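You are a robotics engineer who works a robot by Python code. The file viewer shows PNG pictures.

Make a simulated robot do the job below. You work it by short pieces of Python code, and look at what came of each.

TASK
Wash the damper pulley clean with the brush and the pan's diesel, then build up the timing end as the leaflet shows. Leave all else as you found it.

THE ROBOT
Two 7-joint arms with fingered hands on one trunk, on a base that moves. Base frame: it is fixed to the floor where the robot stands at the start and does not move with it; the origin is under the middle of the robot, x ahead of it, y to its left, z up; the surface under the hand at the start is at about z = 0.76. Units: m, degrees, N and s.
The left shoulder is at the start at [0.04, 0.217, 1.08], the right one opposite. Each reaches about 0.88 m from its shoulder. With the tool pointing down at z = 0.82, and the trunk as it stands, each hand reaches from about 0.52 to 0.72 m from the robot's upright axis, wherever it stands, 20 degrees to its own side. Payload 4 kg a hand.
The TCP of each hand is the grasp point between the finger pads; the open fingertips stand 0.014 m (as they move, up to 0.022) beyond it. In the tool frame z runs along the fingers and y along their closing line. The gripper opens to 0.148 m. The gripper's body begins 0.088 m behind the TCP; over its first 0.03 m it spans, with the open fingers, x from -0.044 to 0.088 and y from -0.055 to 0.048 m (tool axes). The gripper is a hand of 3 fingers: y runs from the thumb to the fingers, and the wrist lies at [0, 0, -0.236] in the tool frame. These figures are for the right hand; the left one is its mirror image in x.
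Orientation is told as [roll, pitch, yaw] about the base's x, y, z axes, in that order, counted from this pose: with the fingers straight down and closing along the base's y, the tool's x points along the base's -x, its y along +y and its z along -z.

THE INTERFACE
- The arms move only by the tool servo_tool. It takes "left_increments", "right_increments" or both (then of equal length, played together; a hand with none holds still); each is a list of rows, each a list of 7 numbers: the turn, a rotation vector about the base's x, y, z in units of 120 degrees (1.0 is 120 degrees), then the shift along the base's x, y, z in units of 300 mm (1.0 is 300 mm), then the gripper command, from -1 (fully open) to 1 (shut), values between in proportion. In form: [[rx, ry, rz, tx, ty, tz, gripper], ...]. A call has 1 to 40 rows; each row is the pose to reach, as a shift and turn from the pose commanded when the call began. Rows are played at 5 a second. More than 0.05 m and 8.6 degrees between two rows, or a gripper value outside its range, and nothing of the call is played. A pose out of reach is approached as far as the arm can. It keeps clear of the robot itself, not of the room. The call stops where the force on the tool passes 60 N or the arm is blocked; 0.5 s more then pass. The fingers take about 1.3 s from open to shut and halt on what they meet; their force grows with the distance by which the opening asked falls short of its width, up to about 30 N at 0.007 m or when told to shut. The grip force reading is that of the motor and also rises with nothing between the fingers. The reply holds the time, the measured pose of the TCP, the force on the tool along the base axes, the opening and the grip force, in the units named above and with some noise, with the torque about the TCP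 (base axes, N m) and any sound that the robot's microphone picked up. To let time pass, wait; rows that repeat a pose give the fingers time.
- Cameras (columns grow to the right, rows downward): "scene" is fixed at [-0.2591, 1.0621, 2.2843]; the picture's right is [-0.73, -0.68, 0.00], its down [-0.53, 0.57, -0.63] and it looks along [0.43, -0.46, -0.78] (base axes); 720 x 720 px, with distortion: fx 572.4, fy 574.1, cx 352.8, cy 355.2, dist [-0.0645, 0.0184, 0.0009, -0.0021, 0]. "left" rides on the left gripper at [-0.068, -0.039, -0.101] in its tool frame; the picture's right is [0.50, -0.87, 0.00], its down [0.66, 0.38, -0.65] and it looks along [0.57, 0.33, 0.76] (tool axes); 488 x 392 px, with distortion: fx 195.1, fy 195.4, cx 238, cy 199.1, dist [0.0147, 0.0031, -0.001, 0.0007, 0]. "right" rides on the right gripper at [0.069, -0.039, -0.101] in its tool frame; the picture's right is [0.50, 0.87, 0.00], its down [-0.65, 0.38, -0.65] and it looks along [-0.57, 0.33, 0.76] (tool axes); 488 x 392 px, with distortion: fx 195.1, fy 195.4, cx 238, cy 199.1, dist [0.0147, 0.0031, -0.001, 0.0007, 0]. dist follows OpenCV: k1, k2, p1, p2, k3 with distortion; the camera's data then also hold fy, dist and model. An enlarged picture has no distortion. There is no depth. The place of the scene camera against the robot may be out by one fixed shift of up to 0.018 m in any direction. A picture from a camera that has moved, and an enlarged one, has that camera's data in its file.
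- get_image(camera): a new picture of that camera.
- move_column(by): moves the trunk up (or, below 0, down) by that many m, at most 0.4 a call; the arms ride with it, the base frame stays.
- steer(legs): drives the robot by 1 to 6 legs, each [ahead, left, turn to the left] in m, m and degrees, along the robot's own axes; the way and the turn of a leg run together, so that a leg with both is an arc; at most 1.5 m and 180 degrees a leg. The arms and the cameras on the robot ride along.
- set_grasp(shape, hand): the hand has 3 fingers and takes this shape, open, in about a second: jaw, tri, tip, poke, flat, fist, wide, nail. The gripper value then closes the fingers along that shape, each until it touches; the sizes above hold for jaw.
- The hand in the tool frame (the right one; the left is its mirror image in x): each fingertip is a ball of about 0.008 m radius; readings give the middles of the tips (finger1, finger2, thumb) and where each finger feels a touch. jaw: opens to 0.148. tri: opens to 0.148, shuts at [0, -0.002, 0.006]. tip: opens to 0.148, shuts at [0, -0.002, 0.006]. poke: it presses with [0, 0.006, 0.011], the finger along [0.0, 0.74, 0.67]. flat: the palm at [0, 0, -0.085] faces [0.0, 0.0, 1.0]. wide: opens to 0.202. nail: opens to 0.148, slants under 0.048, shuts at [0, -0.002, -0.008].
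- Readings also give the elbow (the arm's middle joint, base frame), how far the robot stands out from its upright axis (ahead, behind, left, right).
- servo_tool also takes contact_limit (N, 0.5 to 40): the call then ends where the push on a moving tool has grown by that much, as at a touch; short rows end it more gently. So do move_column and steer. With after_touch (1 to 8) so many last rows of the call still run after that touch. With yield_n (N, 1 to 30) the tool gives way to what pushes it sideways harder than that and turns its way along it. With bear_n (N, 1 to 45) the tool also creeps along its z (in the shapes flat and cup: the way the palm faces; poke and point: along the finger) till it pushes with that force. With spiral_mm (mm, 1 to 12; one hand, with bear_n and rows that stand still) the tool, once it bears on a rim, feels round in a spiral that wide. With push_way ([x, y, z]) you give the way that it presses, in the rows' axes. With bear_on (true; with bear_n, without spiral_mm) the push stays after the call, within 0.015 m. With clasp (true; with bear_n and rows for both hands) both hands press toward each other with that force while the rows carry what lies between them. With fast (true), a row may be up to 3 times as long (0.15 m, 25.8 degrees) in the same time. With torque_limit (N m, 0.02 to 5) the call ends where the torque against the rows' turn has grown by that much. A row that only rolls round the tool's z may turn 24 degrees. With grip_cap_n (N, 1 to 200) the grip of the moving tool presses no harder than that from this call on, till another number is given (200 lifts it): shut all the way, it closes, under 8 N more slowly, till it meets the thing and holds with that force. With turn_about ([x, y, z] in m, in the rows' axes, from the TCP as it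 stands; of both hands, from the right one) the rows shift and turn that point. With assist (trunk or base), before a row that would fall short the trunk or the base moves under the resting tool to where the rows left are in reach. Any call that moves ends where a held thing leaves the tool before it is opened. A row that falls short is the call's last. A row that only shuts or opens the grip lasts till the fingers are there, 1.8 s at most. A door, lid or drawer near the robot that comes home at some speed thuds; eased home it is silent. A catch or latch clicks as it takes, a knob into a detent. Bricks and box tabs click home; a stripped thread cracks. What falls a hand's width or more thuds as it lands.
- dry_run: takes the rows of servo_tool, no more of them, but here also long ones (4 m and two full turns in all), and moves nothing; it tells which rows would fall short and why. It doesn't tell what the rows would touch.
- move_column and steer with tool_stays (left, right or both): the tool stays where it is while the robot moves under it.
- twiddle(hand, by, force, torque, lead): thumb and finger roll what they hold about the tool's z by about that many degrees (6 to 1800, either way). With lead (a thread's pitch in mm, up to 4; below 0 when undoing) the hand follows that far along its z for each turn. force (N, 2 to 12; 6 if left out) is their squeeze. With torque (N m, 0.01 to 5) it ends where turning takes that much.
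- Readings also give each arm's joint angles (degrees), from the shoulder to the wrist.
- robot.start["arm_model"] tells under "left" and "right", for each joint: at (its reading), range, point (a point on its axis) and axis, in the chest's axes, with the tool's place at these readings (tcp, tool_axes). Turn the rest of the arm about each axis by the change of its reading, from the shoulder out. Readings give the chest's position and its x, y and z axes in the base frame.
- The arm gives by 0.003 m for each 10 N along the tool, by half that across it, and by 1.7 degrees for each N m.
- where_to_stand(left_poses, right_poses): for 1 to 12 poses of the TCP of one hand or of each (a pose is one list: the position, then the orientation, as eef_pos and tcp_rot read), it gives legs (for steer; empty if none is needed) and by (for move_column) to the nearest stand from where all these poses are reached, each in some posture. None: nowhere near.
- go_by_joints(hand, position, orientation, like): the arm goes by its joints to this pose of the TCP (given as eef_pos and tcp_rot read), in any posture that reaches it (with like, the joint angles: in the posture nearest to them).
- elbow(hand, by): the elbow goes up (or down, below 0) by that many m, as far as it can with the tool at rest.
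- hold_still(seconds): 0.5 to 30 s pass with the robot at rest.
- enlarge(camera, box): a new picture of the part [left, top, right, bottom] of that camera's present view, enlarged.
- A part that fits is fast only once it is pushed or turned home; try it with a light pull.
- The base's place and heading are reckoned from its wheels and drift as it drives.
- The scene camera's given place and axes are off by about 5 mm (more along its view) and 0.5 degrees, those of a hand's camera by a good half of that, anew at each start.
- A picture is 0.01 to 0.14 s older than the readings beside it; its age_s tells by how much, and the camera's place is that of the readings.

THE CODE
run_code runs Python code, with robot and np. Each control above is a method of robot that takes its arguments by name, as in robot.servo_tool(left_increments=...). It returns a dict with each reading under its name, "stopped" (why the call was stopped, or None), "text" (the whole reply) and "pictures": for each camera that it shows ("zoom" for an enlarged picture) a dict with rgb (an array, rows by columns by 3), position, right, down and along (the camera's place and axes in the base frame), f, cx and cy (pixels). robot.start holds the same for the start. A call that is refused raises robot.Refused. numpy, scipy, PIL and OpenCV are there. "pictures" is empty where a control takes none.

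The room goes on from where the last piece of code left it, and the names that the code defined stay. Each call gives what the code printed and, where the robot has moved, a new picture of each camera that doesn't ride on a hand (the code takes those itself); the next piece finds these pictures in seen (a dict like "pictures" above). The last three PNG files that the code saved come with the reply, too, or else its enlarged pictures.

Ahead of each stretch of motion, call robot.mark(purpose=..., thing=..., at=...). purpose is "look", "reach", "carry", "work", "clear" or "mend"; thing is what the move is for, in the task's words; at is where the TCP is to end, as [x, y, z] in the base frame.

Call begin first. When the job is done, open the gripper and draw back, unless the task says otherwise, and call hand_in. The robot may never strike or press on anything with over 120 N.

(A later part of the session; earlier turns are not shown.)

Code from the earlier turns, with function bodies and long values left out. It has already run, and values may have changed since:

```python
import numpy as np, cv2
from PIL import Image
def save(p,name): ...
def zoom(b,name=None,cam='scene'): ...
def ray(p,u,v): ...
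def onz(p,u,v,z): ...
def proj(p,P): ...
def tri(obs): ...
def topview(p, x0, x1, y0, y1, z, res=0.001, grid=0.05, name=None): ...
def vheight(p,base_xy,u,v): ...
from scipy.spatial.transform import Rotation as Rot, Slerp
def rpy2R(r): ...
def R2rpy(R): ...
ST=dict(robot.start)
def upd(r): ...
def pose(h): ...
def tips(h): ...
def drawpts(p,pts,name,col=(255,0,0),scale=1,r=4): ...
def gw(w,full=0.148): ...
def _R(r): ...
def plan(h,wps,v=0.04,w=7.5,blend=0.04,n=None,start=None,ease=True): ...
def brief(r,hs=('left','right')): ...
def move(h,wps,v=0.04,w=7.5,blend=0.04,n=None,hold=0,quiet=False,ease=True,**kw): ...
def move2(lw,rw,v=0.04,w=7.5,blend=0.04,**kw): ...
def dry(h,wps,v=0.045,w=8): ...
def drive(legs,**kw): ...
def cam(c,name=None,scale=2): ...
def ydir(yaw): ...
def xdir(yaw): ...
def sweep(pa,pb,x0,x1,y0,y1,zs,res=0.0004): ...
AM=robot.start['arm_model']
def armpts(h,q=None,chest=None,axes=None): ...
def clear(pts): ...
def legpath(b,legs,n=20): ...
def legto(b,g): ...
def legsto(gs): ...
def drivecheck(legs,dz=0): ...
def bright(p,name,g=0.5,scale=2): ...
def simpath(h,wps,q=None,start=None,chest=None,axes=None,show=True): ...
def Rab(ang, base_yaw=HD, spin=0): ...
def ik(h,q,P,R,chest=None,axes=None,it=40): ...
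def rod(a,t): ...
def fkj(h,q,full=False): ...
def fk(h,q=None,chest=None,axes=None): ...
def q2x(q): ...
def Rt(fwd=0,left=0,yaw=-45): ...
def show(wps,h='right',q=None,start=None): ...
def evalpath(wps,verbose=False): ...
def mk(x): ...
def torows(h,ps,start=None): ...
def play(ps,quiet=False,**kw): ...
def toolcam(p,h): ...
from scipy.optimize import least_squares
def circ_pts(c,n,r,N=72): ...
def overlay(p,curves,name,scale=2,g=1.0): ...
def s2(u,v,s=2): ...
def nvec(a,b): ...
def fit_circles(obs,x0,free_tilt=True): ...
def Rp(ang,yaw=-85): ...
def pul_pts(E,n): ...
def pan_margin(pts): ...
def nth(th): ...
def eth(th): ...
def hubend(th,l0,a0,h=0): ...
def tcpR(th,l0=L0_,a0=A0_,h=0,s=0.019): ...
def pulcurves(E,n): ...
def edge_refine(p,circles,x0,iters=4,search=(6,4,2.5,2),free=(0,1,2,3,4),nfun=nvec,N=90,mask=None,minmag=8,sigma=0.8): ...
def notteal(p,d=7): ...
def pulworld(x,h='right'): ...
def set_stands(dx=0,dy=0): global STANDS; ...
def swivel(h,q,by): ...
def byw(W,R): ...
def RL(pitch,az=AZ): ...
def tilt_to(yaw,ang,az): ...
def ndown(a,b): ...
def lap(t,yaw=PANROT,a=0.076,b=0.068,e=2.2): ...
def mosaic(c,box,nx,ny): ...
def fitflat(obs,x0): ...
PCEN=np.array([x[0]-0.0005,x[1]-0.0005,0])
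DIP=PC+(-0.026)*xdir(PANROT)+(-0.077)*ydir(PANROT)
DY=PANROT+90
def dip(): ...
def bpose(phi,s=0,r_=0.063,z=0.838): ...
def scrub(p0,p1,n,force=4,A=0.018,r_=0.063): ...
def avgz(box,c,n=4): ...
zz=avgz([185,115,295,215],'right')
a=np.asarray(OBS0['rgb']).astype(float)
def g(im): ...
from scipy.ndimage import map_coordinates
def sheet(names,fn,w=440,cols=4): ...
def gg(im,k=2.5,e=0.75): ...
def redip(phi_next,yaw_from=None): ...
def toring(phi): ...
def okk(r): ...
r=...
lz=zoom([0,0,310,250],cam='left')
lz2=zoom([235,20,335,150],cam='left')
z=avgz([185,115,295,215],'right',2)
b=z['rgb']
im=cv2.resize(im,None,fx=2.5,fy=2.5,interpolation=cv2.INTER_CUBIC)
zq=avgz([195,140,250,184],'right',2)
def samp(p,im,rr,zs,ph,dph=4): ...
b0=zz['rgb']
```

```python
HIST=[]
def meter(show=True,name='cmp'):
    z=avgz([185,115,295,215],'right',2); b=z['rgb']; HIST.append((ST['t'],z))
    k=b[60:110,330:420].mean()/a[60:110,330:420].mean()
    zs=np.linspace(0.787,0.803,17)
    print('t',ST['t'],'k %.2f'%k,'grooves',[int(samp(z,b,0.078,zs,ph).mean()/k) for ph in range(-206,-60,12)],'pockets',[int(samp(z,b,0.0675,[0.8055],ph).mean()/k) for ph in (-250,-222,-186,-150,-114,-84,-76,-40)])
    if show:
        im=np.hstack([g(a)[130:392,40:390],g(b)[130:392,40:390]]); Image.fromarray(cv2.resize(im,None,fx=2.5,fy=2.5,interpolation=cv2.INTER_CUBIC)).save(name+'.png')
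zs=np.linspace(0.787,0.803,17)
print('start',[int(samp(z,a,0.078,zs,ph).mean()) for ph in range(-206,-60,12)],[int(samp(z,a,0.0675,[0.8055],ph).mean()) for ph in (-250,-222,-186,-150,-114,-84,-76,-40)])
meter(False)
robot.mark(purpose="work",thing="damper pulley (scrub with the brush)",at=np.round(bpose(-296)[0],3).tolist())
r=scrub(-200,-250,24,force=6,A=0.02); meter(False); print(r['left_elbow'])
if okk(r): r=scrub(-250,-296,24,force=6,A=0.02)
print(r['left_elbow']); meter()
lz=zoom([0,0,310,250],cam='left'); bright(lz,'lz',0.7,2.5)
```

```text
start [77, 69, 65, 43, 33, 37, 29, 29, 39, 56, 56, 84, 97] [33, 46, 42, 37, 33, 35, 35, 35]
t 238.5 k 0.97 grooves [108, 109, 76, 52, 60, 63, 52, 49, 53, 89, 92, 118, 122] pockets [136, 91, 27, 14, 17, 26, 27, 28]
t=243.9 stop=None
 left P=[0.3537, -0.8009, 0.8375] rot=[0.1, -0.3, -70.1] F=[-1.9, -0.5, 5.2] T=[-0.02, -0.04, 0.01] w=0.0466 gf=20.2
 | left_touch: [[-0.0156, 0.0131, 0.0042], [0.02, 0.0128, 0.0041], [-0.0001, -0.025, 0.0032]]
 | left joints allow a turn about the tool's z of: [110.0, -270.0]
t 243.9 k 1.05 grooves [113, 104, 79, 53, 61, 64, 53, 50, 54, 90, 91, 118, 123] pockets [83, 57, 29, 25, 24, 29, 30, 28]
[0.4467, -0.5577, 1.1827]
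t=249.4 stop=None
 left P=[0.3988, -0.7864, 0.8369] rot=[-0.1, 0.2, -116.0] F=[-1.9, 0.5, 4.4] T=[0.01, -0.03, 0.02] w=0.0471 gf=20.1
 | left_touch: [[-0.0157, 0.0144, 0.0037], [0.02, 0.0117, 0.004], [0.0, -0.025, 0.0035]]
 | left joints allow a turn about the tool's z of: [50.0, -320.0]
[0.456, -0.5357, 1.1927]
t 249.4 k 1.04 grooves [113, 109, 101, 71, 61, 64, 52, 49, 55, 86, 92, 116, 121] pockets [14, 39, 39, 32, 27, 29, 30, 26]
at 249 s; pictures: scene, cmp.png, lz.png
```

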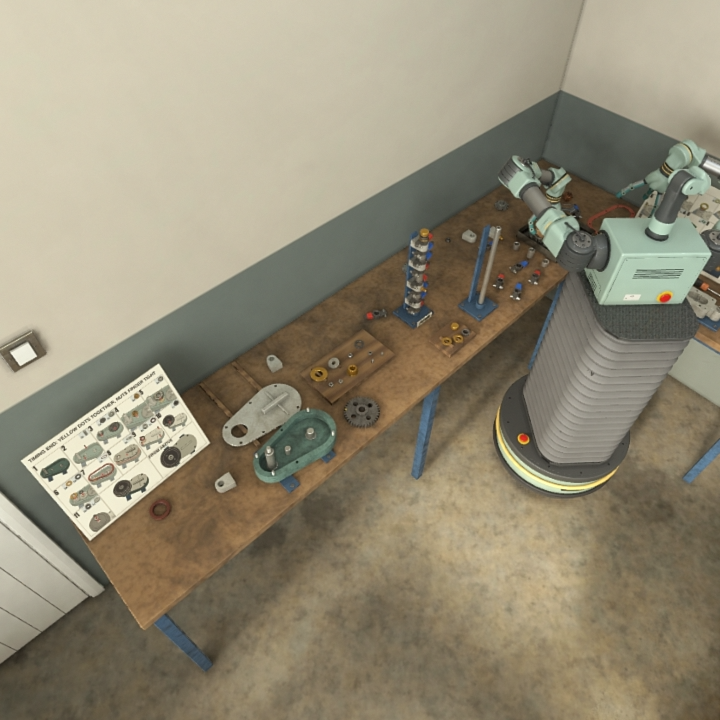

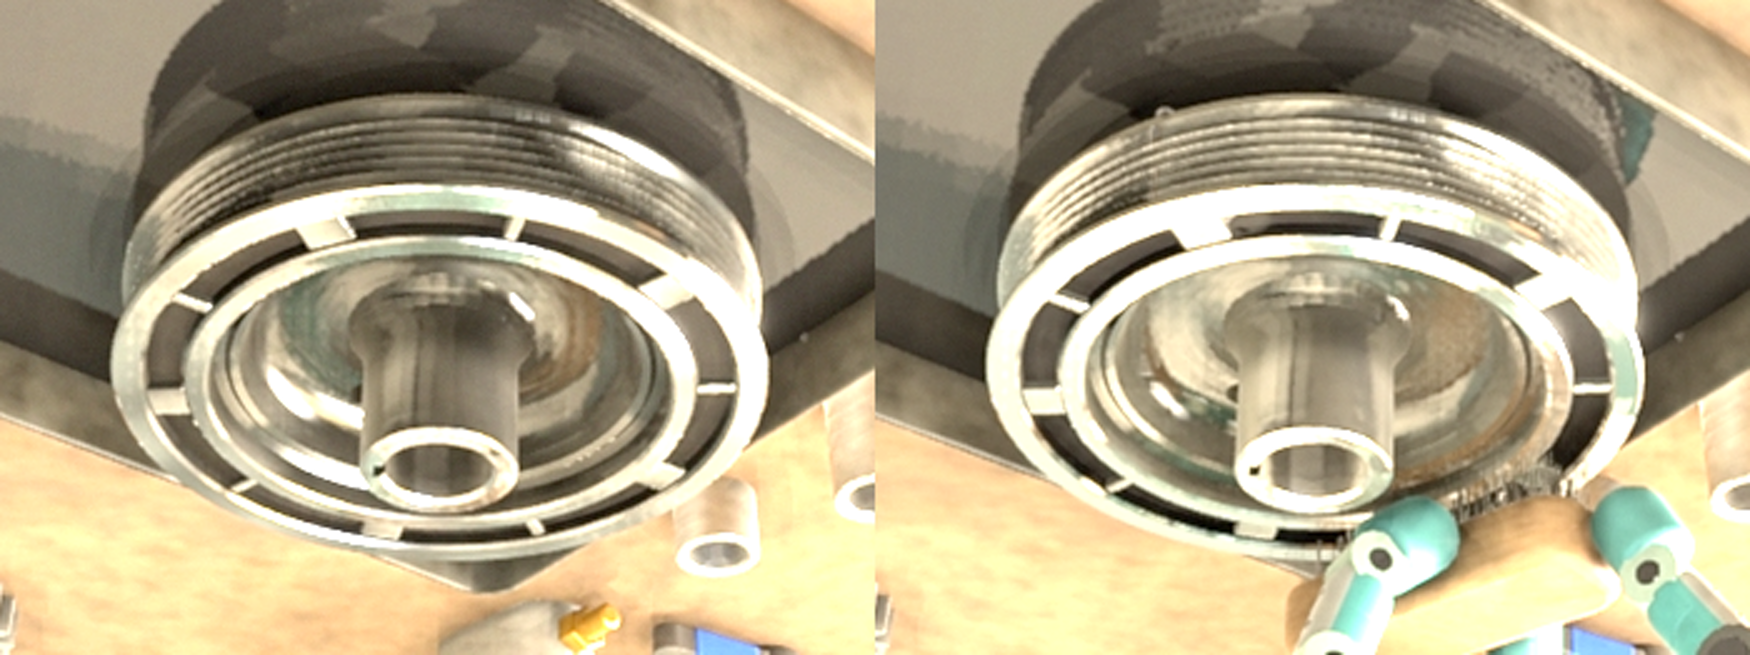

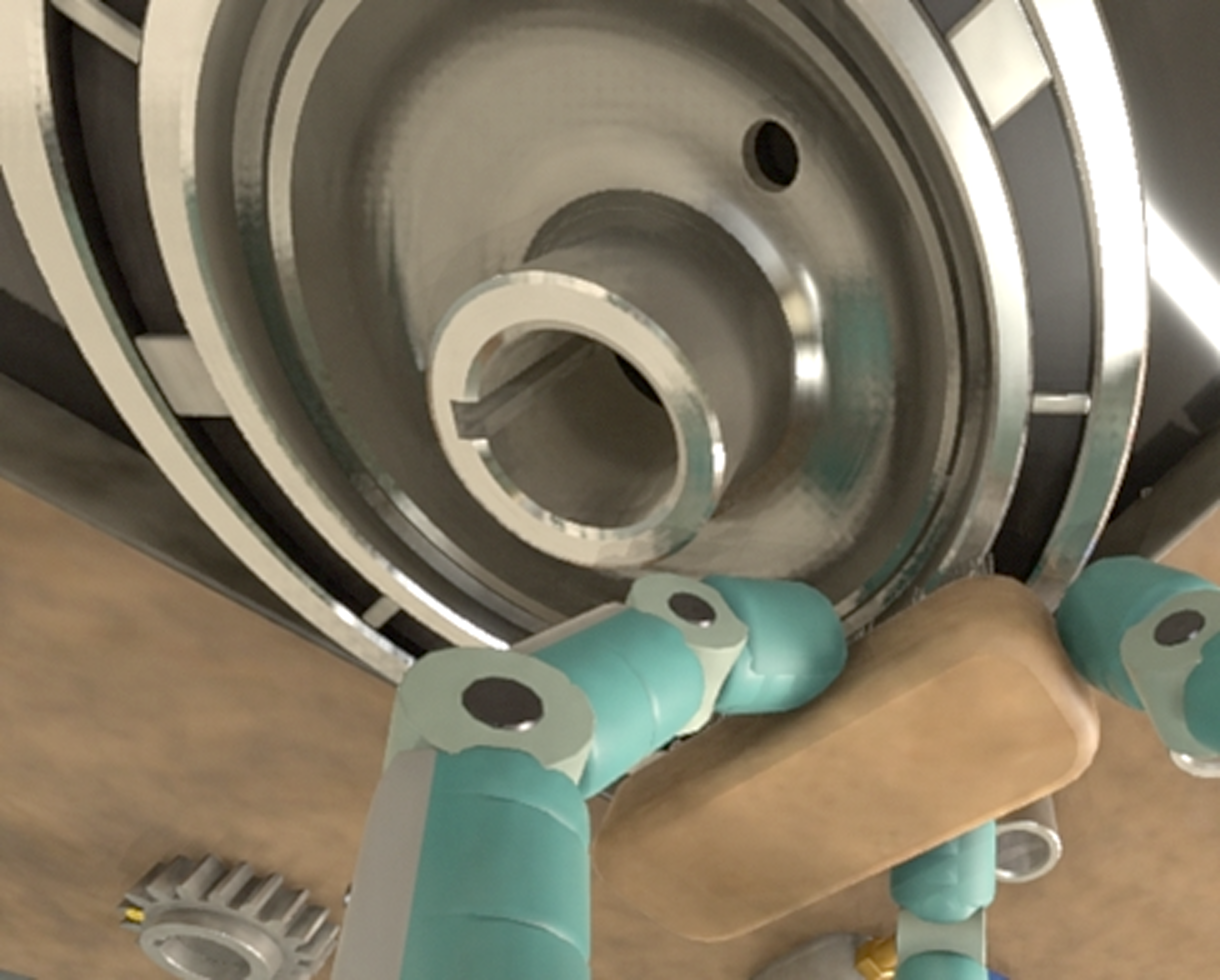

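```python
def bpose(phi,s=0,r_=0.063,z=0.838,flip=False):
    yaw=phi+(0 if flip else 180); return PCEN+r_*xdir(phi)+(s-0.021)*ydir(yaw)+0.002*xdir(yaw)+[0,0,z],rpy2R([0,0,yaw])
def scrub(p0,p1,n,force=6,A=0.02,r_=0.063,flip=False):
    z=pose('left')[0][2]; ps=[]
    for i in range(1,n+1):
        P,R=bpose(p0+(p1-p0)*i/n,A*np.sin(i*np.pi/2) if i<n else 0,r_,z,flip); ps.append((P,R,1.0))
    return play({'left':ps},bear_n=force,quiet=True)
def toring(phi,flip=False,zt=0.853):
    P,R=pose('left'); Pb,Rb=bpose(phi,flip=flip)
    robot.mark(purpose="work",thing="damper pulley (scrub with the brush)",at=np.round(Pb,3).tolist())
    return move('left',[(np.r_[P[:2],zt],None,None),(np.r_[Pb[:2],zt],Rb,None),(Pb+[0,0,0.002],None,None)],v=0.03,w=8,blend=0.012,quiet=True)
P,R=pose('left')
robot.mark(purpose="work",thing="brush (dip in the pan's diesel)",at=np.round(DIP,3).tolist())
A1=np.r_[P[:2],0.878]; A2=np.r_[DIP[:2],0.878]
move('left',[(A1,None,None),((A1+A2)/2,[0,0,-17],None),(A2,[0,0,DY],None),(DIP+[0,0,0.012],None,None)],v=0.03,w=14,blend=0.012,quiet=True,fast=True)
r=move('left',[(DIP+[0,0,-0.006],None,None)],v=0.004,contact_limit=2.5,quiet=True); print(r['left_eef_pos'],r['left_ft_force'])
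toring(66,True,0.875)
r=scrub(66,115,24,flip=True); brief(r,('left',)); meter(False)
if okk(r): r=scrub(115,160,20,flip=True); brief(r,('left',))
print(r['left_elbow']); meter()
```

```text
[0.3423, -0.9581, 0.7904] [-0.2, 0.3, -0.2]
t=266.0 stop=None
 left P=[0.3856, -0.7838, 0.8368] rot=[-0.2, 0.2, 115.2] F=[1.5, 0.1, 6.1] T=[-0.02, 0.12, 0.02] w=0.0476 gf=20.1
 | left_touch: [[-0.0157, 0.014, 0.0031], [0.0201, 0.0114, 0.0036], [-0.0003, -0.0246, 0.0043]]
 | left joints allow a turn about the tool's z of: [290.0, -90.0]
t 266.0 k 0.99 grooves [112, 113, 102, 70, 60, 64, 53, 49, 55, 86, 90, 117, 123] pockets [130, 30, 36, 33, 25, 29, 29, 26]
t=270.6 stop=None
 left P=[0.3394, -0.8077, 0.8365] rot=[0.2, -0.2, 160.1] F=[0.1, 1.8, 6.4] T=[-0.06, -0.03, 0.0] w=0.0472 gf=19.9
 | left_touch: [[-0.0159, 0.014, 0.0036], [0.0202, 0.0121, 0.004], [-0.0002, -0.0252, 0.0042]]
 | left joints allow a turn about the tool's z of: [340.0, -40.0]
[0.452, -0.5512, 1.1206]
t 270.6 k 0.95 grooves [108, 101, 66, 53, 58, 62, 51, 48, 54, 85, 89, 113, 120] pockets [137, 54, 21, 15, 22, 29, 29, 28]
at 271 s; pictures: scene, cmp.png
```

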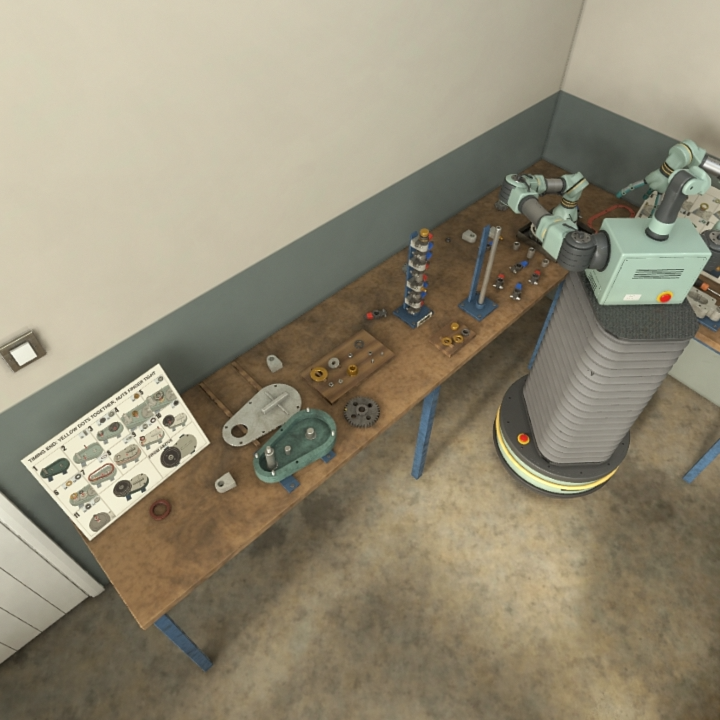

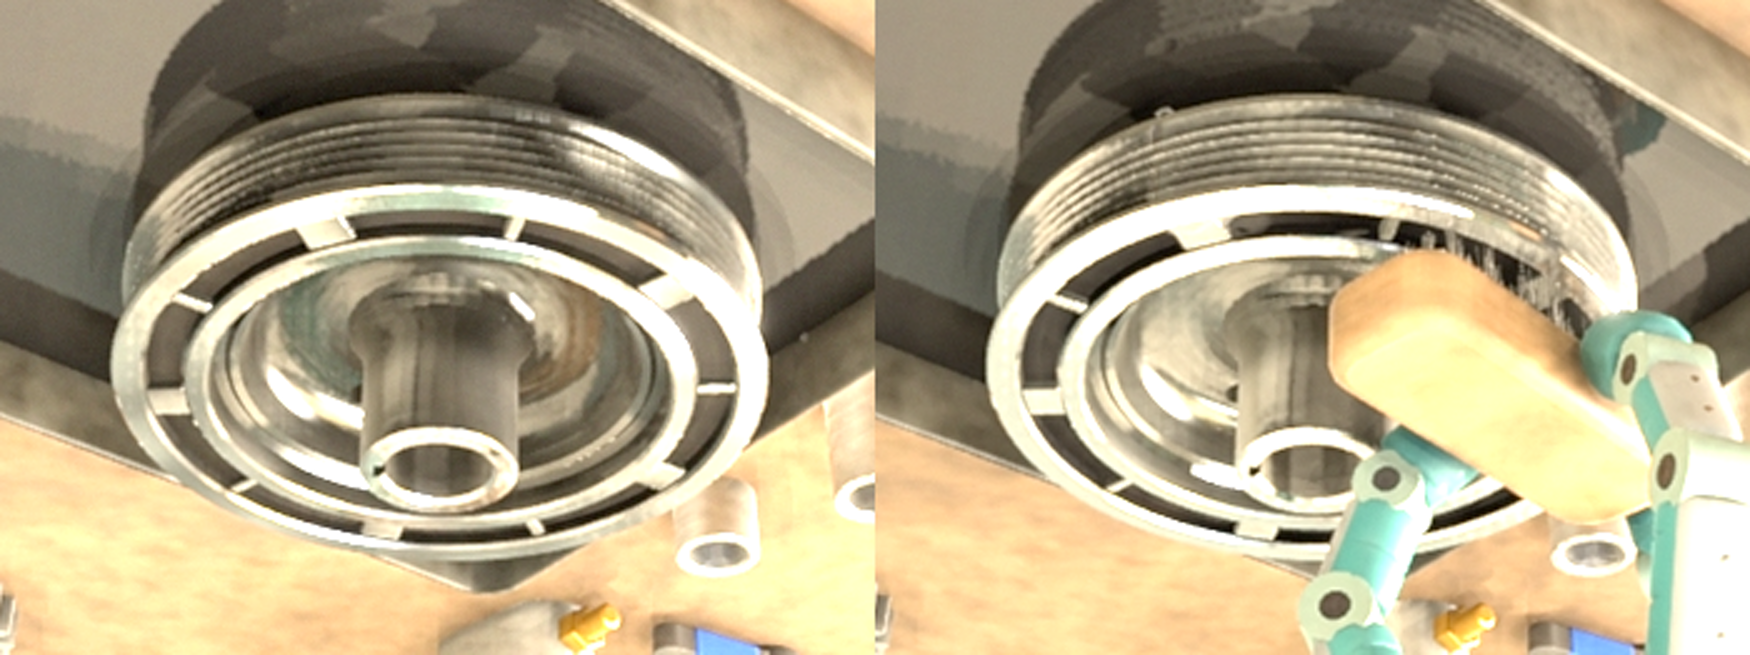

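```python
pl=cam('left'); pr=cam('right'); sc=cam('scene')
im=np.hstack([np.asarray(pl['rgb']),np.asarray(pr['rgb'])]); Image.fromarray(cv2.resize(im,None,fx=1.8,fy=1.8,interpolation=cv2.INTER_CUBIC)).save('a.png')
def ringtop(p,im,phs,rr=0.075):
    gi=im.mean(2); o=[]
    for ph in phs:
        us=np.array([np.ravel(proj(p,PCEN+(rr+d)*xdir(ph+e)+[0,0,0.809])) for d in np.linspace(-0.006,0.006,25) for e in (-2,0,2)])
        o.append(int(np.percentile(map_coordinates(gi,[us[:,1],us[:,0]],order=1),85)))
    return o
phs=list(range(-150,31,15))
print(phs); print('start',ringtop(zz,a,phs)); print('t211 ',ringtop(zz,zz['rgb'],phs))
for t,z_ in HIST:
    k=z_['rgb'][60:110,330:420].mean()/a[60:110,330:420].mean(); print(t,ringtop(z_,z_['rgb']/k,phs))
C=np.array(pr['position'])
for ph in phs:
    P=PCEN+0.075*xdir(ph)+[0,0,0.809]; d=P-C; d/=np.linalg.norm(d); d[2]*=-1; t=(0.76-P[0])/d[0]; W=P+t*d
    u=np.ravel(proj(pr,W)); 
    print(ph,np.round(W,2),np.round(u), np.asarray(pr['rgb'])[int(u[1]),int(u[0])] if 0<=u[0]<488 and 0<=u[1]<392 else None)
```

```text
[-150, -135, -120, -105, -90, -75, -60, -45, -30, -15, 0, 15, 30]
start [91, 143, 134, 113, 113, 97, 103, 104, 104, 200, 229, 153, 98]
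t211  [105, 136, 155, 142, 129, 105, 101, 97, 82, 77, 57, 84, 174]
238.5 [164, 176, 190, 187, 158, 119, 119, 137, 186, 227, 246, 136, 150]
243.9 [179, 176, 191, 187, 158, 119, 120, 131, 178, 216, 210, 122, 159]
249.4 [163, 185, 192, 190, 159, 118, 116, 112, 120, 111, 109, 110, 89]
266.0 [186, 187, 193, 189, 159, 120, 119, 117, 115, 124, 194, 120, 156]
270.6 [181, 177, 190, 186, 156, 118, 125, 141, 153, 230, 233, 118, 116]
-150 [ 0.76 -0.67  1.21] [225. 373.] [129 134 103]
-135 [ 0.76 -0.72  1.19] [210. 363.] [132 137 105]
-120 [ 0.76 -0.76  1.16] [198. 350.] [134 138 107]
-105 [ 0.76 -0.79  1.12] [190. 336.] [109 115  88]
-90 [ 0.76 -0.81  1.09] [186. 324.] [60 97 79]
-75 [ 0.76 -0.82  1.06] [185. 313.] [126 128 112]
-60 [ 0.76 -0.82  1.04] [187. 304.] [125 125 109]
-45 [ 0.76 -0.8   1.02] [192. 298.] [124 124 109]
-30 [ 0.76 -0.78  1.  ] [198. 294.] [123 124 108]
-15 [ 0.76 -0.76  0.99] [206. 292.] [126 126 112]
0 [ 0.76 -0.73  0.99] [214. 291.] [126 128 112]
15 [ 0.76 -0.69  0.99] [223. 293.] [129 130 113]
30 [ 0.76 -0.65  1.  ] [232. 296.] [72 79 58]
at 271 s; pictures: a.png
```

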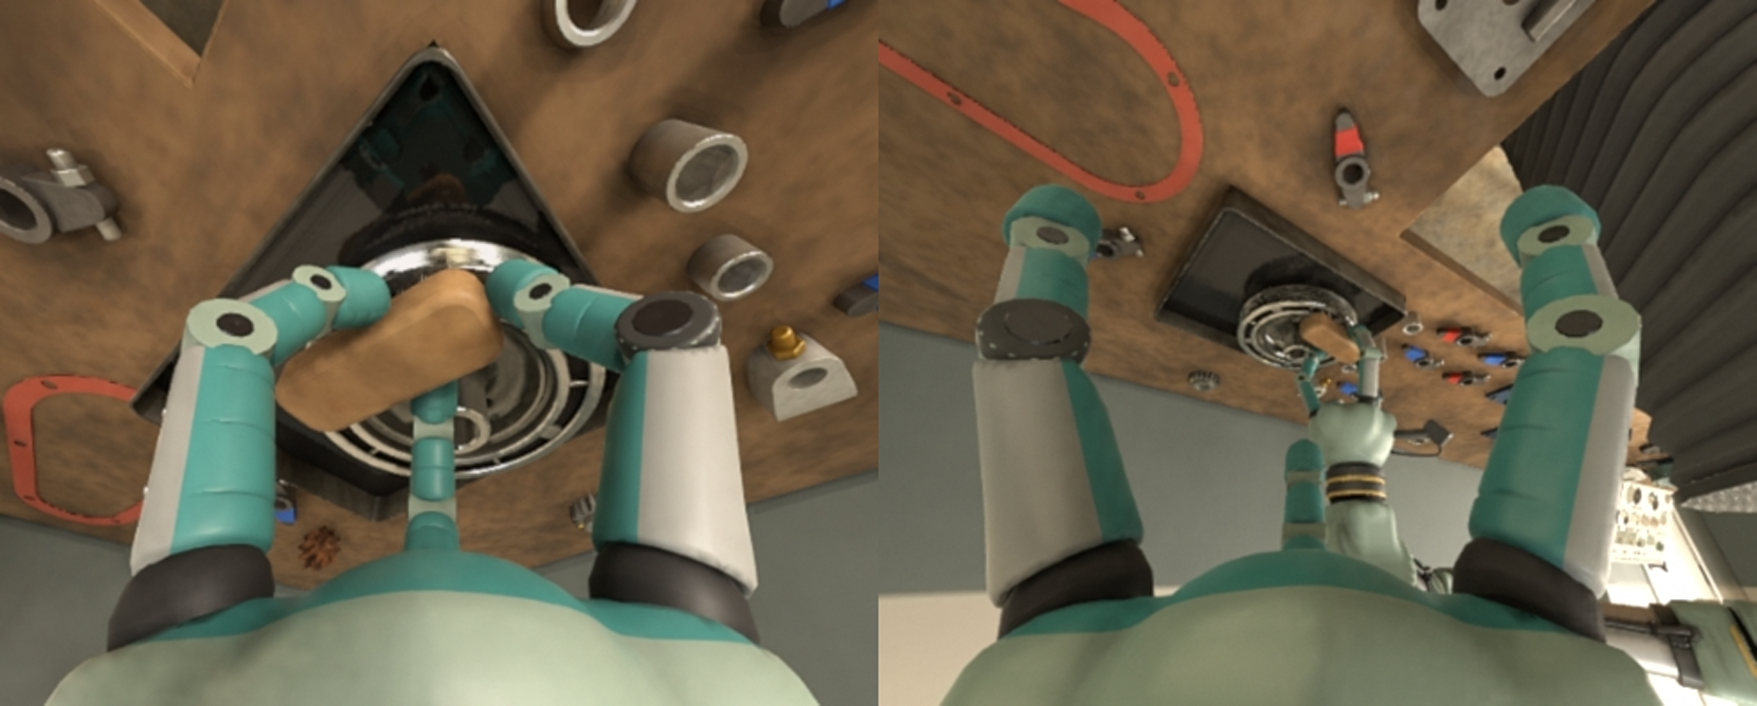

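```python
t,z_=HIST[3]; k=z_['rgb'][60:110,330:420].mean()/a[60:110,330:420].mean(); b=z_['rgb']/k
def g3(im): return np.clip((im-12)*4.5,0,255).astype(np.uint8)
A=cv2.GaussianBlur(a,(0,0),0.7); B=cv2.GaussianBlur(b,(0,0),0.7)
im=np.hstack([g3(A)[90:260,70:370],g3(B)[90:260,70:370]])
rat=np.clip((B.mean(2)/A.mean(2)-0.8)*255/1.2,0,255).astype(np.uint8)
rc=cv2.applyColorMap(rat,cv2.COLORMAP_JET)[...,::-1]
im=np.vstack([im,np.hstack([rc[90:260,70:370],rc[200:370,70:370]])])
Image.fromarray(cv2.resize(im,None,fx=2.9,fy=2.9,interpolation=cv2.INTER_CUBIC)).save('a.png')
```

```text
at 271 s; pictures: a.png
```

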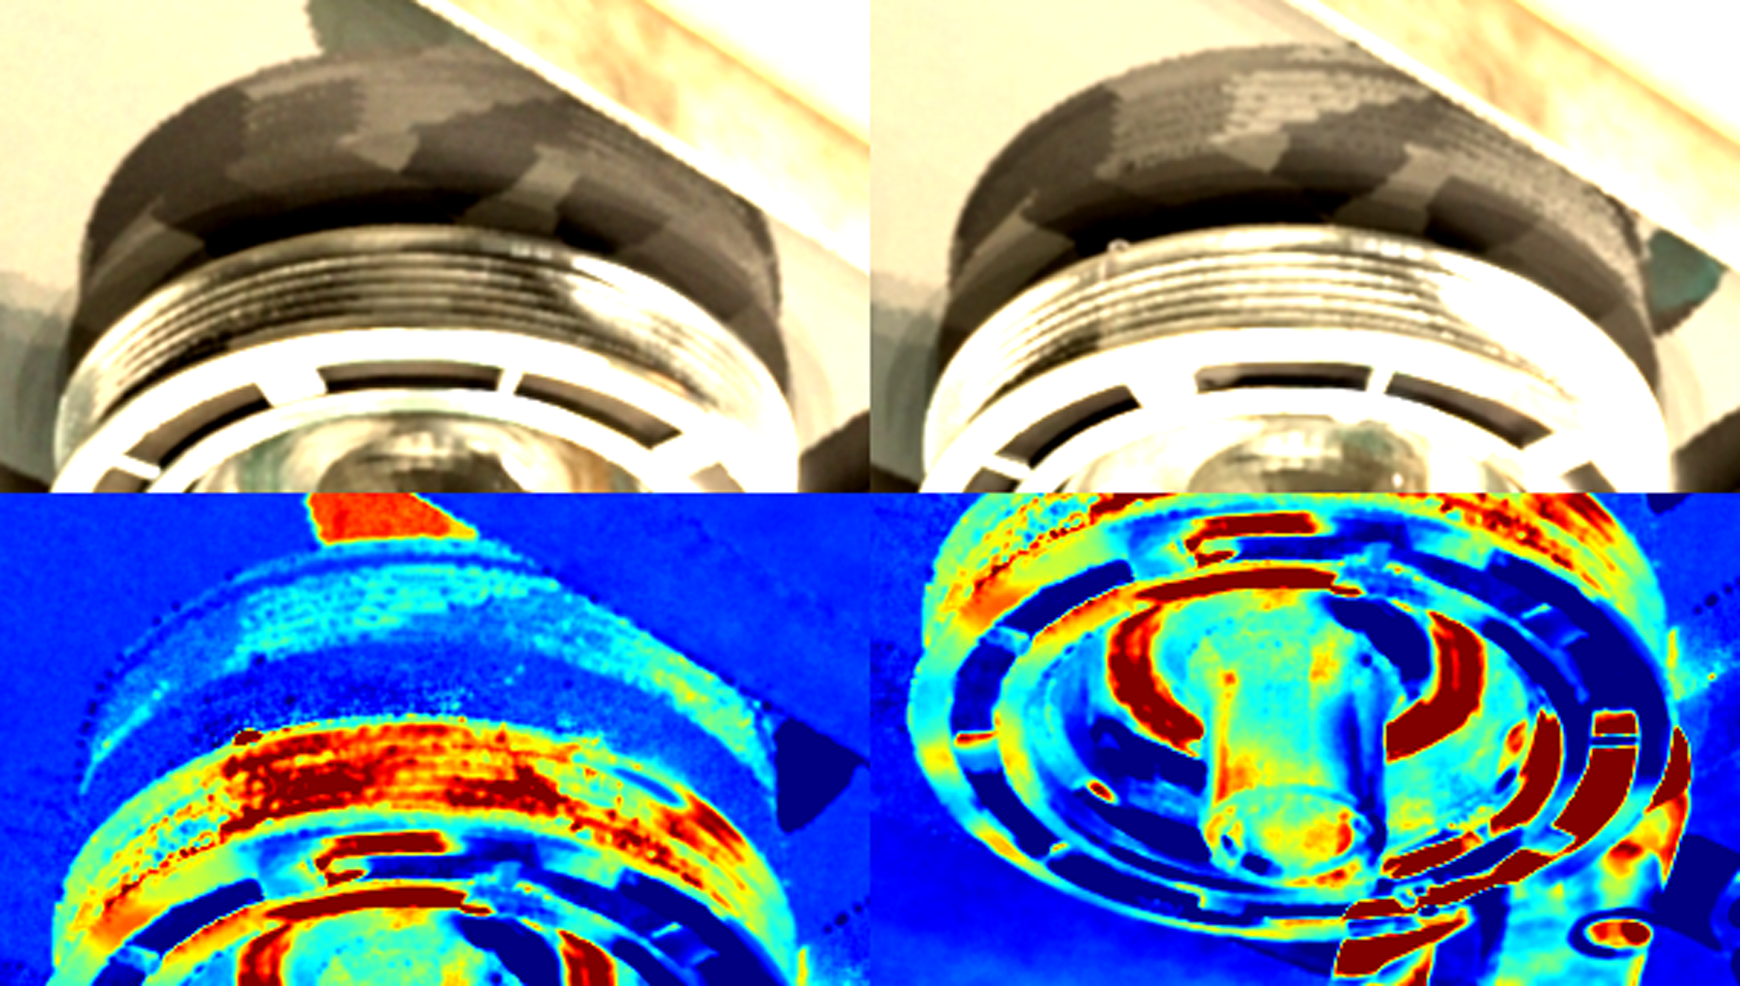

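```python
zw=avgz([110,160,310,392],'right',2); im=zw['rgb']; save(dict(zw,rgb=im.astype(np.uint8)),'a.png')
print(ringtop(zw,im,[-120,-112,-105,-80,-75,-70,-65]))
for W in ([0.76,-0.82,1.05],[0.76,-0.9,1.05],[0.76,-0.9,1.1],[0.76,-0.9,1.25],[0.76,-0.85,1.25],[0.76,-0.95,1.22]):
    u=np.ravel(proj(zw,np.array(W))).astype(int); print(W,u,im[u[1]-2:u[1]+3,u[0]-2:u[0]+3].mean((0,1)).round() if u[1]<im.shape[0] else None)
```

```text
[182, 179, 177, 112, 114, 112, 110]
[0.76, -0.82, 1.05] [201 253] [136. 137. 120.]
[0.76, -0.9, 1.05] [158 252] [131. 133. 116.]
[0.76, -0.9, 1.1] [151 285] [216. 201. 171.]
[0.76, -0.9, 1.25] [128 406] None
[0.76, -0.85, 1.25] [162 401] None
[0.76, -0.95, 1.22] [ 96 383] [126. 134. 103.]
at 271 s; pictures: a.png
```

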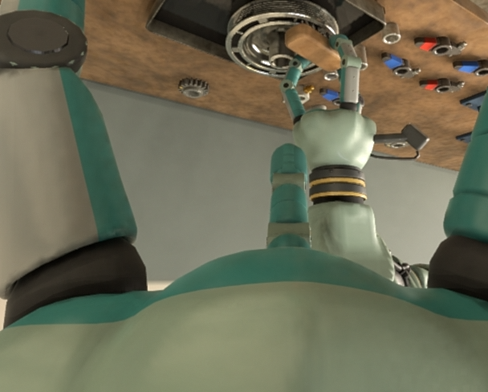

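```python
zcase=zoom([235,385,355,505]); bright(zcase,'a',0.8,1.8)
ztray=zoom([295,320,415,440]); bright(ztray,'b',0.8,1.8)
zg=avgz([160,195,205,231],'right',2); bright(zg,'c',0.8,2)
```

```text
at 271 s; pictures: a.png, b.png, c.png
```

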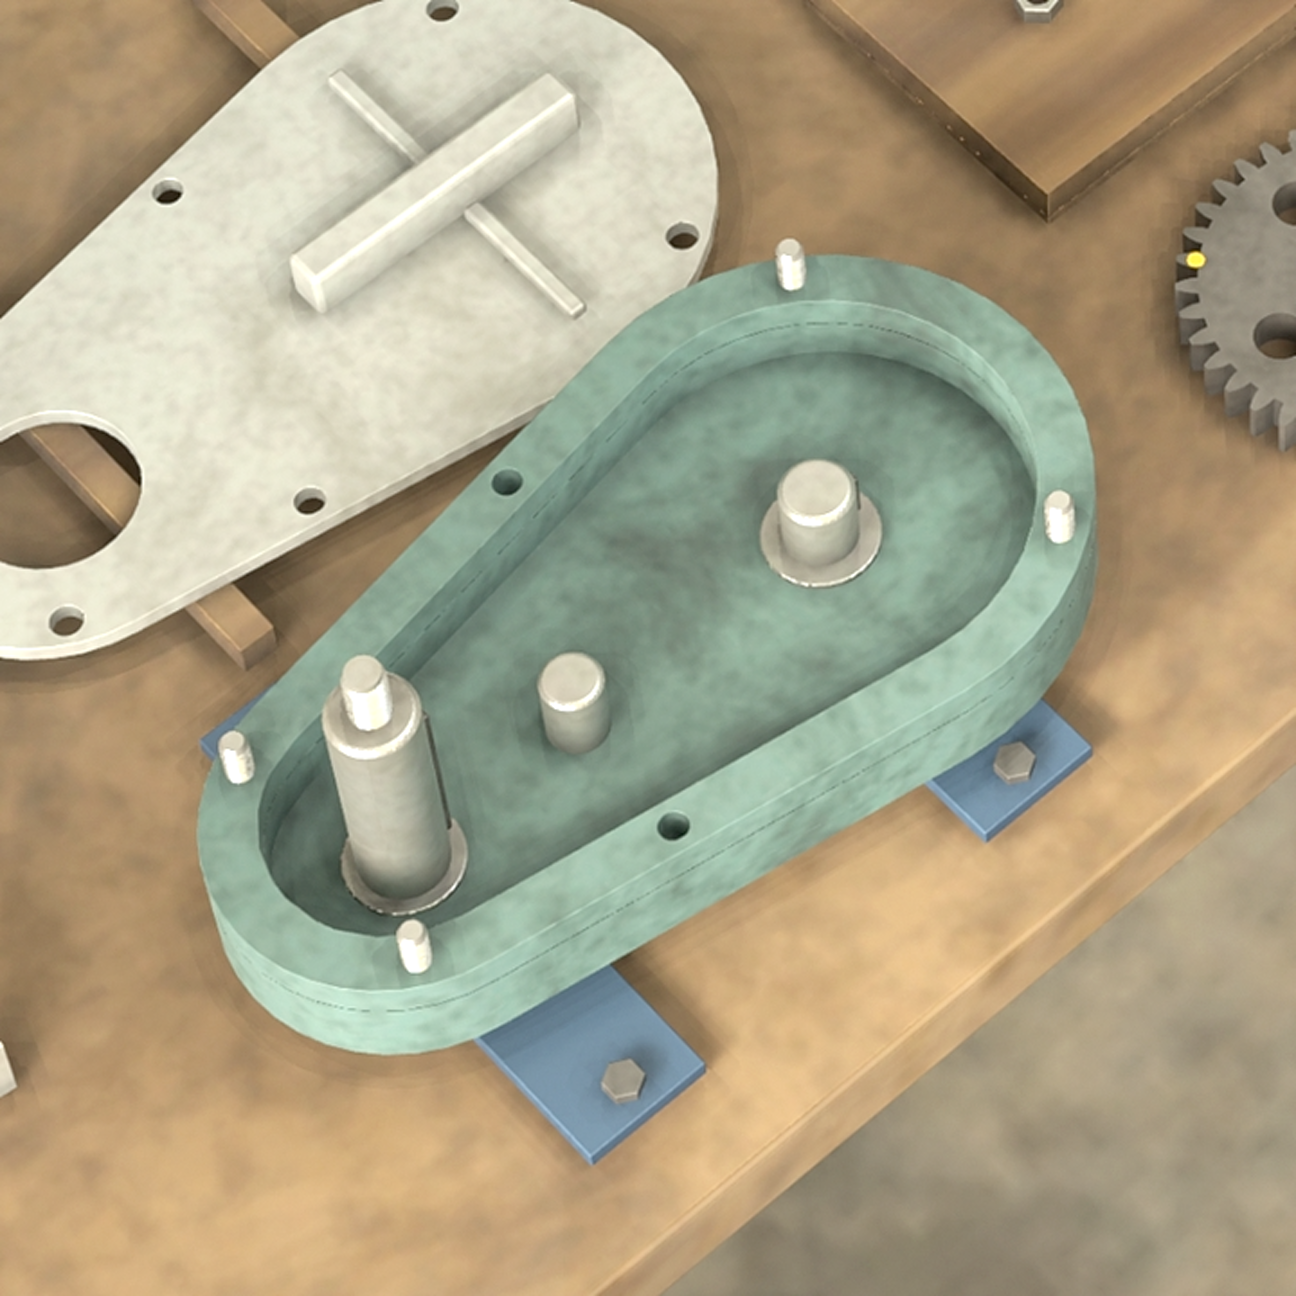

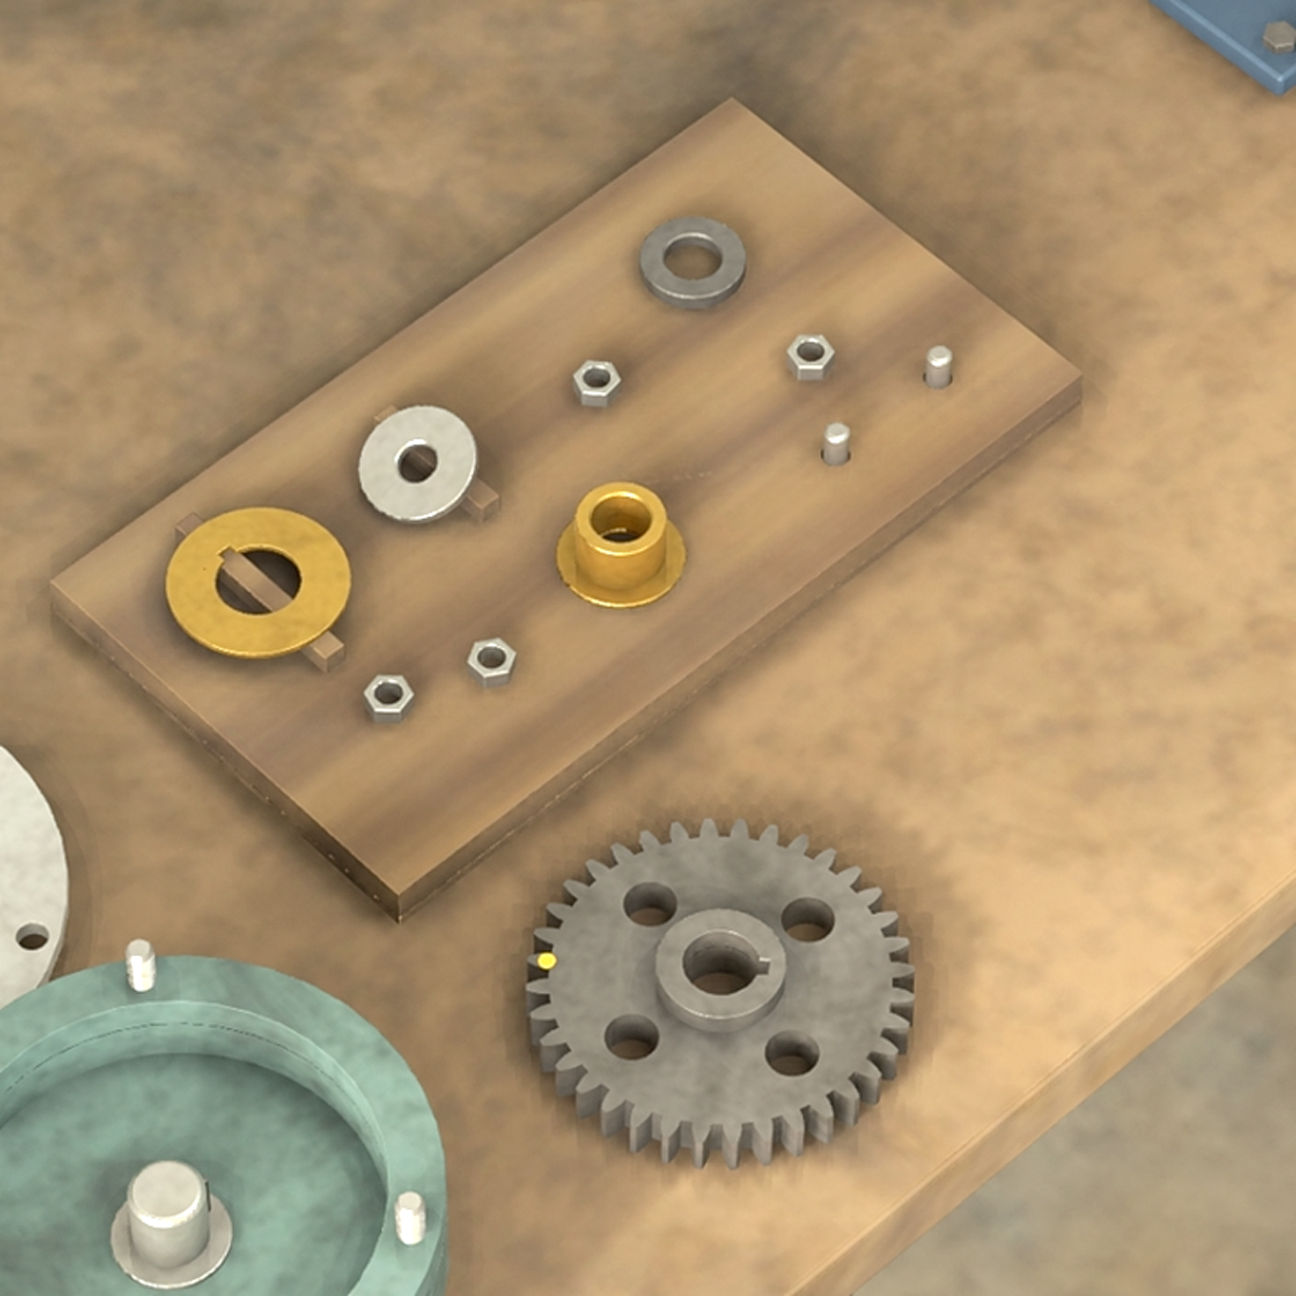

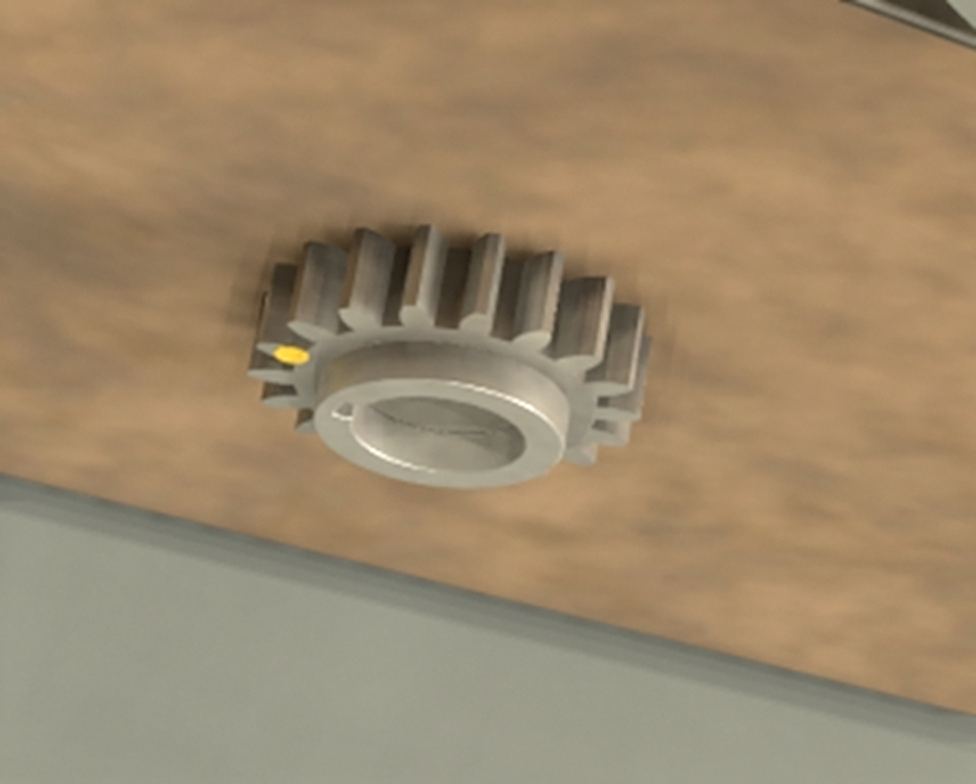

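```python
bt=[(428,226),(495,235),(557,252),(610,278),(641,307),(362,229),(310,243),(276,265)]
pts=np.array([onz(zg,u/2,v/2,0.76) for u,v in bt])
s_=least_squares(lambda x:np.hypot(pts[:,0]-x[0],pts[:,1]-x[1])-x[2],[0.65,-0.9,0.03]); print(s_.x, np.round(np.degrees(np.arctan2(pts[:,1]-s_.x[1],pts[:,0]-s_.x[0]))))
for zt_ in (0.775,0.777,0.779): print(zt_,[np.round(onz(zg,u/2,v/2,zt_)[:2],4) for u,v in [(413,306),(480,316),(290,354)]],np.round(pts[:2,:2],4))
for zt_ in (0.783,0.785,0.787):
    q=np.array([onz(zg,u/2,v/2,zt_) for u,v in [(315,412),(565,450),(450,487),(430,379),(360,383),(520,398),(370,467),(530,477)]]); s2_=least_squares(lambda x:np.hypot(q[:,0]-x[0],q[:,1]-x[1])-x[2],[0.65,-0.9,0.03]); print(zt_,s2_.x)
print(AM['left']['range'],AM['right']['range'])
```

```text
[ 0.65647656 -0.91208109  0.02966662] [-154. -174.  168.  148.  129. -134. -114.  -94.]
0.775 [array([ 0.6272, -0.9253]), array([ 0.6251, -0.9158]), array([ 0.6525, -0.9373])] [[ 0.6297 -0.925 ]
 [ 0.6271 -0.9154]]
0.777 [array([ 0.6233, -0.926 ]), array([ 0.6212, -0.9166]), array([ 0.6484, -0.9379])] [[ 0.6297 -0.925 ]
 [ 0.6271 -0.9154]]
0.779 [array([ 0.6194, -0.9268]), array([ 0.6173, -0.9174]), array([ 0.6443, -0.9386])] [[ 0.6297 -0.925 ]
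 [ 0.6271 -0.9154]]
0.783 [ 0.65045971 -0.91321548  0.0186439 ]
0.785 [ 0.64630567 -0.91403729  0.01851545]
0.787 [ 0.64215162 -0.91485909  0.01838701]
[[-66.0, 170.0], [-23.0, 147.0], [-147.0, 147.0], [2.0, 144.0], [-164.0, 164.0], [-164.0, 164.0], [-172.0, 172.0]] [[-66.0, 170.0], [-23.0, 147.0], [-147.0, 147.0], [2.0, 144.0], [-164.0, 164.0], [-164.0, 164.0], [-172.0, 172.0]]
at 271 s; pictures: none, as the robot has not moved
```

```python
def b2w(x,y,z,b=None):
    b=ST['robot x, y, heading'] if b is None else b
    return np.array([b[0],b[1],0])+x*xdir(b[2])+y*ydir(b[2])+[0,0,z]
def chest_at(b,z=None):
    z=ST['chest position'][2] if z is None else z
    return np.array([b[0],b[1],z]),Rot.from_euler('z',b[2],degrees=True).as_matrix().T
def pose_after(P,R,b1,b0=None,dz=0):
    b0=ST['robot x, y, heading'] if b0 is None else b0
    Rz=Rot.from_euler('z',b1[2]-b0[2],degrees=True).as_matrix()
    return Rz@(P-[b0[0],b0[1],0])+[b1[0],b1[1],dz],Rz@R
H0=ST['robot x, y, heading'][2]
P,R=pose('left')
LW=[(P+[0,0,0.07],None,None),(b2w(0.44,0.24,1.24),[0,0,127.5+H0],None)]
qL=simpath('left',LW); dry('left',LW)
RW=[(b2w(0.45,-0.33,1.0),[0,0,24+H0],gw(0.085))]
qR=simpath('right',RW)
GC=np.array([0.655,-0.908,0.0])
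for b1 in [(-0.03,-0.505,12),(-0.03,-0.505,18),(-0.03,-0.505,24),(-0.05,-0.505,24)]:
    ch,ax=chest_at(b1); print(b1)
    st=pose_after(RW[-1][0],rpy2R(RW[-1][1]),b1)
    simpath('right',[(GC+[-0.02,0.02,0.87],[0,0,46],None),(GC+[0,0,0.775],None,None)],q=qR,start=st,chest=ch,axes=ax)
    print(' left',min((clear(armpts('left',qL,*chest_at((-0.05+(b1[0]+0.05)*t,-0.505,H0+(b1[2]-H0)*t)))) for t in np.linspace(0,1,25)),key=lambda c:c[0]))
```

```text
left q [ 142.   36. -111.   84. -101.  135.   33.] elbow [ 0.409 -0.387  1.381] err 0.0000 clear (0.075, [0.32, -0.44, 1.2], (0.373, -0.325))
dry: every row is in reach
left fingertips at the last pose, as now bent (base frame): [[0.419, -0.627, 1.233], [0.414, -0.673, 1.233], [0.46, -0.654, 1.233]]
right q [ 107.   59.  -97.  106. -118.  117.   74.] elbow [-0.246 -1.039  1.205] err 0.0000 clear (0.587, [-0.18, -0.68, 1.14], (0.373, -0.325))
(-0.03, -0.505, 12)
right q [  77.   32. -102.    7.  -99.   92.    2.] elbow [ 0.392 -0.81   1.065] err 0.0060 clear (0.308, [0.52, -0.66, 1.04], (0.415, -0.335))
 left (0.094, [0.41, -0.33, 1.24], (0.373, -0.325))
(-0.03, -0.505, 18)
right q [  77.   50.  -99.   32. -104.   87.   17.] elbow [ 0.388 -0.871  1.084] err 0.0000 clear (0.26, [0.53, -0.6, 1.04], (0.415, -0.335))
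 left (0.093, [0.41, -0.32, 1.24], (0.373, -0.325))
(-0.03, -0.505, 24)
right q [  77.   62. -102.   43. -101.   84.   23.] elbow [ 0.389 -0.893  1.097] err 0.0001 clear (0.21, [0.54, -0.54, 1.04], (0.415, -0.335))
 left (0.093, [0.4, -0.31, 1.24], (0.373, -0.325))
(-0.05, -0.505, 24)
right q [  76.   55. -100.   27. -100.   87.   13.] elbow [ 0.391 -0.853  1.083] err 0.0001 clear (0.201, [0.52, -0.54, 1.04], (0.415, -0.335))
 left (0.092, [0.39, -0.31, 1.24], (0.373, -0.325))
at 271 s; pictures: scene
```

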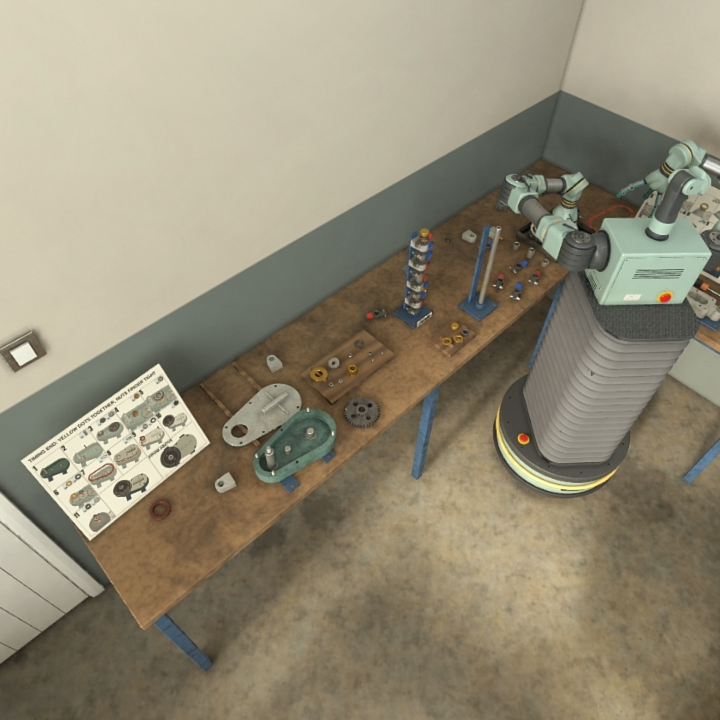

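```python
robot.mark(purpose="carry",thing="brush",at=np.round(LW[-1][0],3).tolist())
r=move2(LW,RW,v=0.04,w=7.5)
print(r['left_elbow'],r['right_elbow'],clear(armpts('left')))
legs=legsto([(-0.04,-0.505,22)]); print(legs); drivecheck(legs)
```

```text
t=274.1 stop=None
 left P=[0.4296, -0.6511, 1.2359] rot=[0.0, 0.0, 82.1] F=[-1.1, 0.4, -1.1] T=[-0.03, -0.02, 0.01] w=0.0466 gf=19.7
 right P=[0.0322, -1.0547, 0.9999] rot=[-0.1, 0.1, -21.1] F=[-0.6, 0.5, 0.1] T=[-0.02, 0.0, 0.01] w=0.0837 gf=0.0
 | left_touch: [[-0.0163, 0.0133, 0.0049], [0.0199, 0.0121, 0.0042], [0.0005, -0.0244, 0.0042]]
 | left joints allow a turn about the tool's z of: [200.0, -150.0]
 | right joints allow a turn about the tool's z of: [130.0, -250.0]
[0.411, -0.3819, 1.3771] [-0.2456, -1.036, 1.2053] (0.104, [0.25, -0.38, 1.24], (0.373, -0.325))
[[0.010774356771781736, 0.0023296763280969894, 67.3]]
left (0.089, [0.4, -0.32, 1.24], (0.373, -0.325), [-0.04, -0.51, -8.28])
right (0.239, [0.51, -0.59, 1.04], (0.415, -0.335), [-0.04, -0.5, 22.0])
end [-0.04  -0.505 22.   ]
at 274 s; pictures: scene
```

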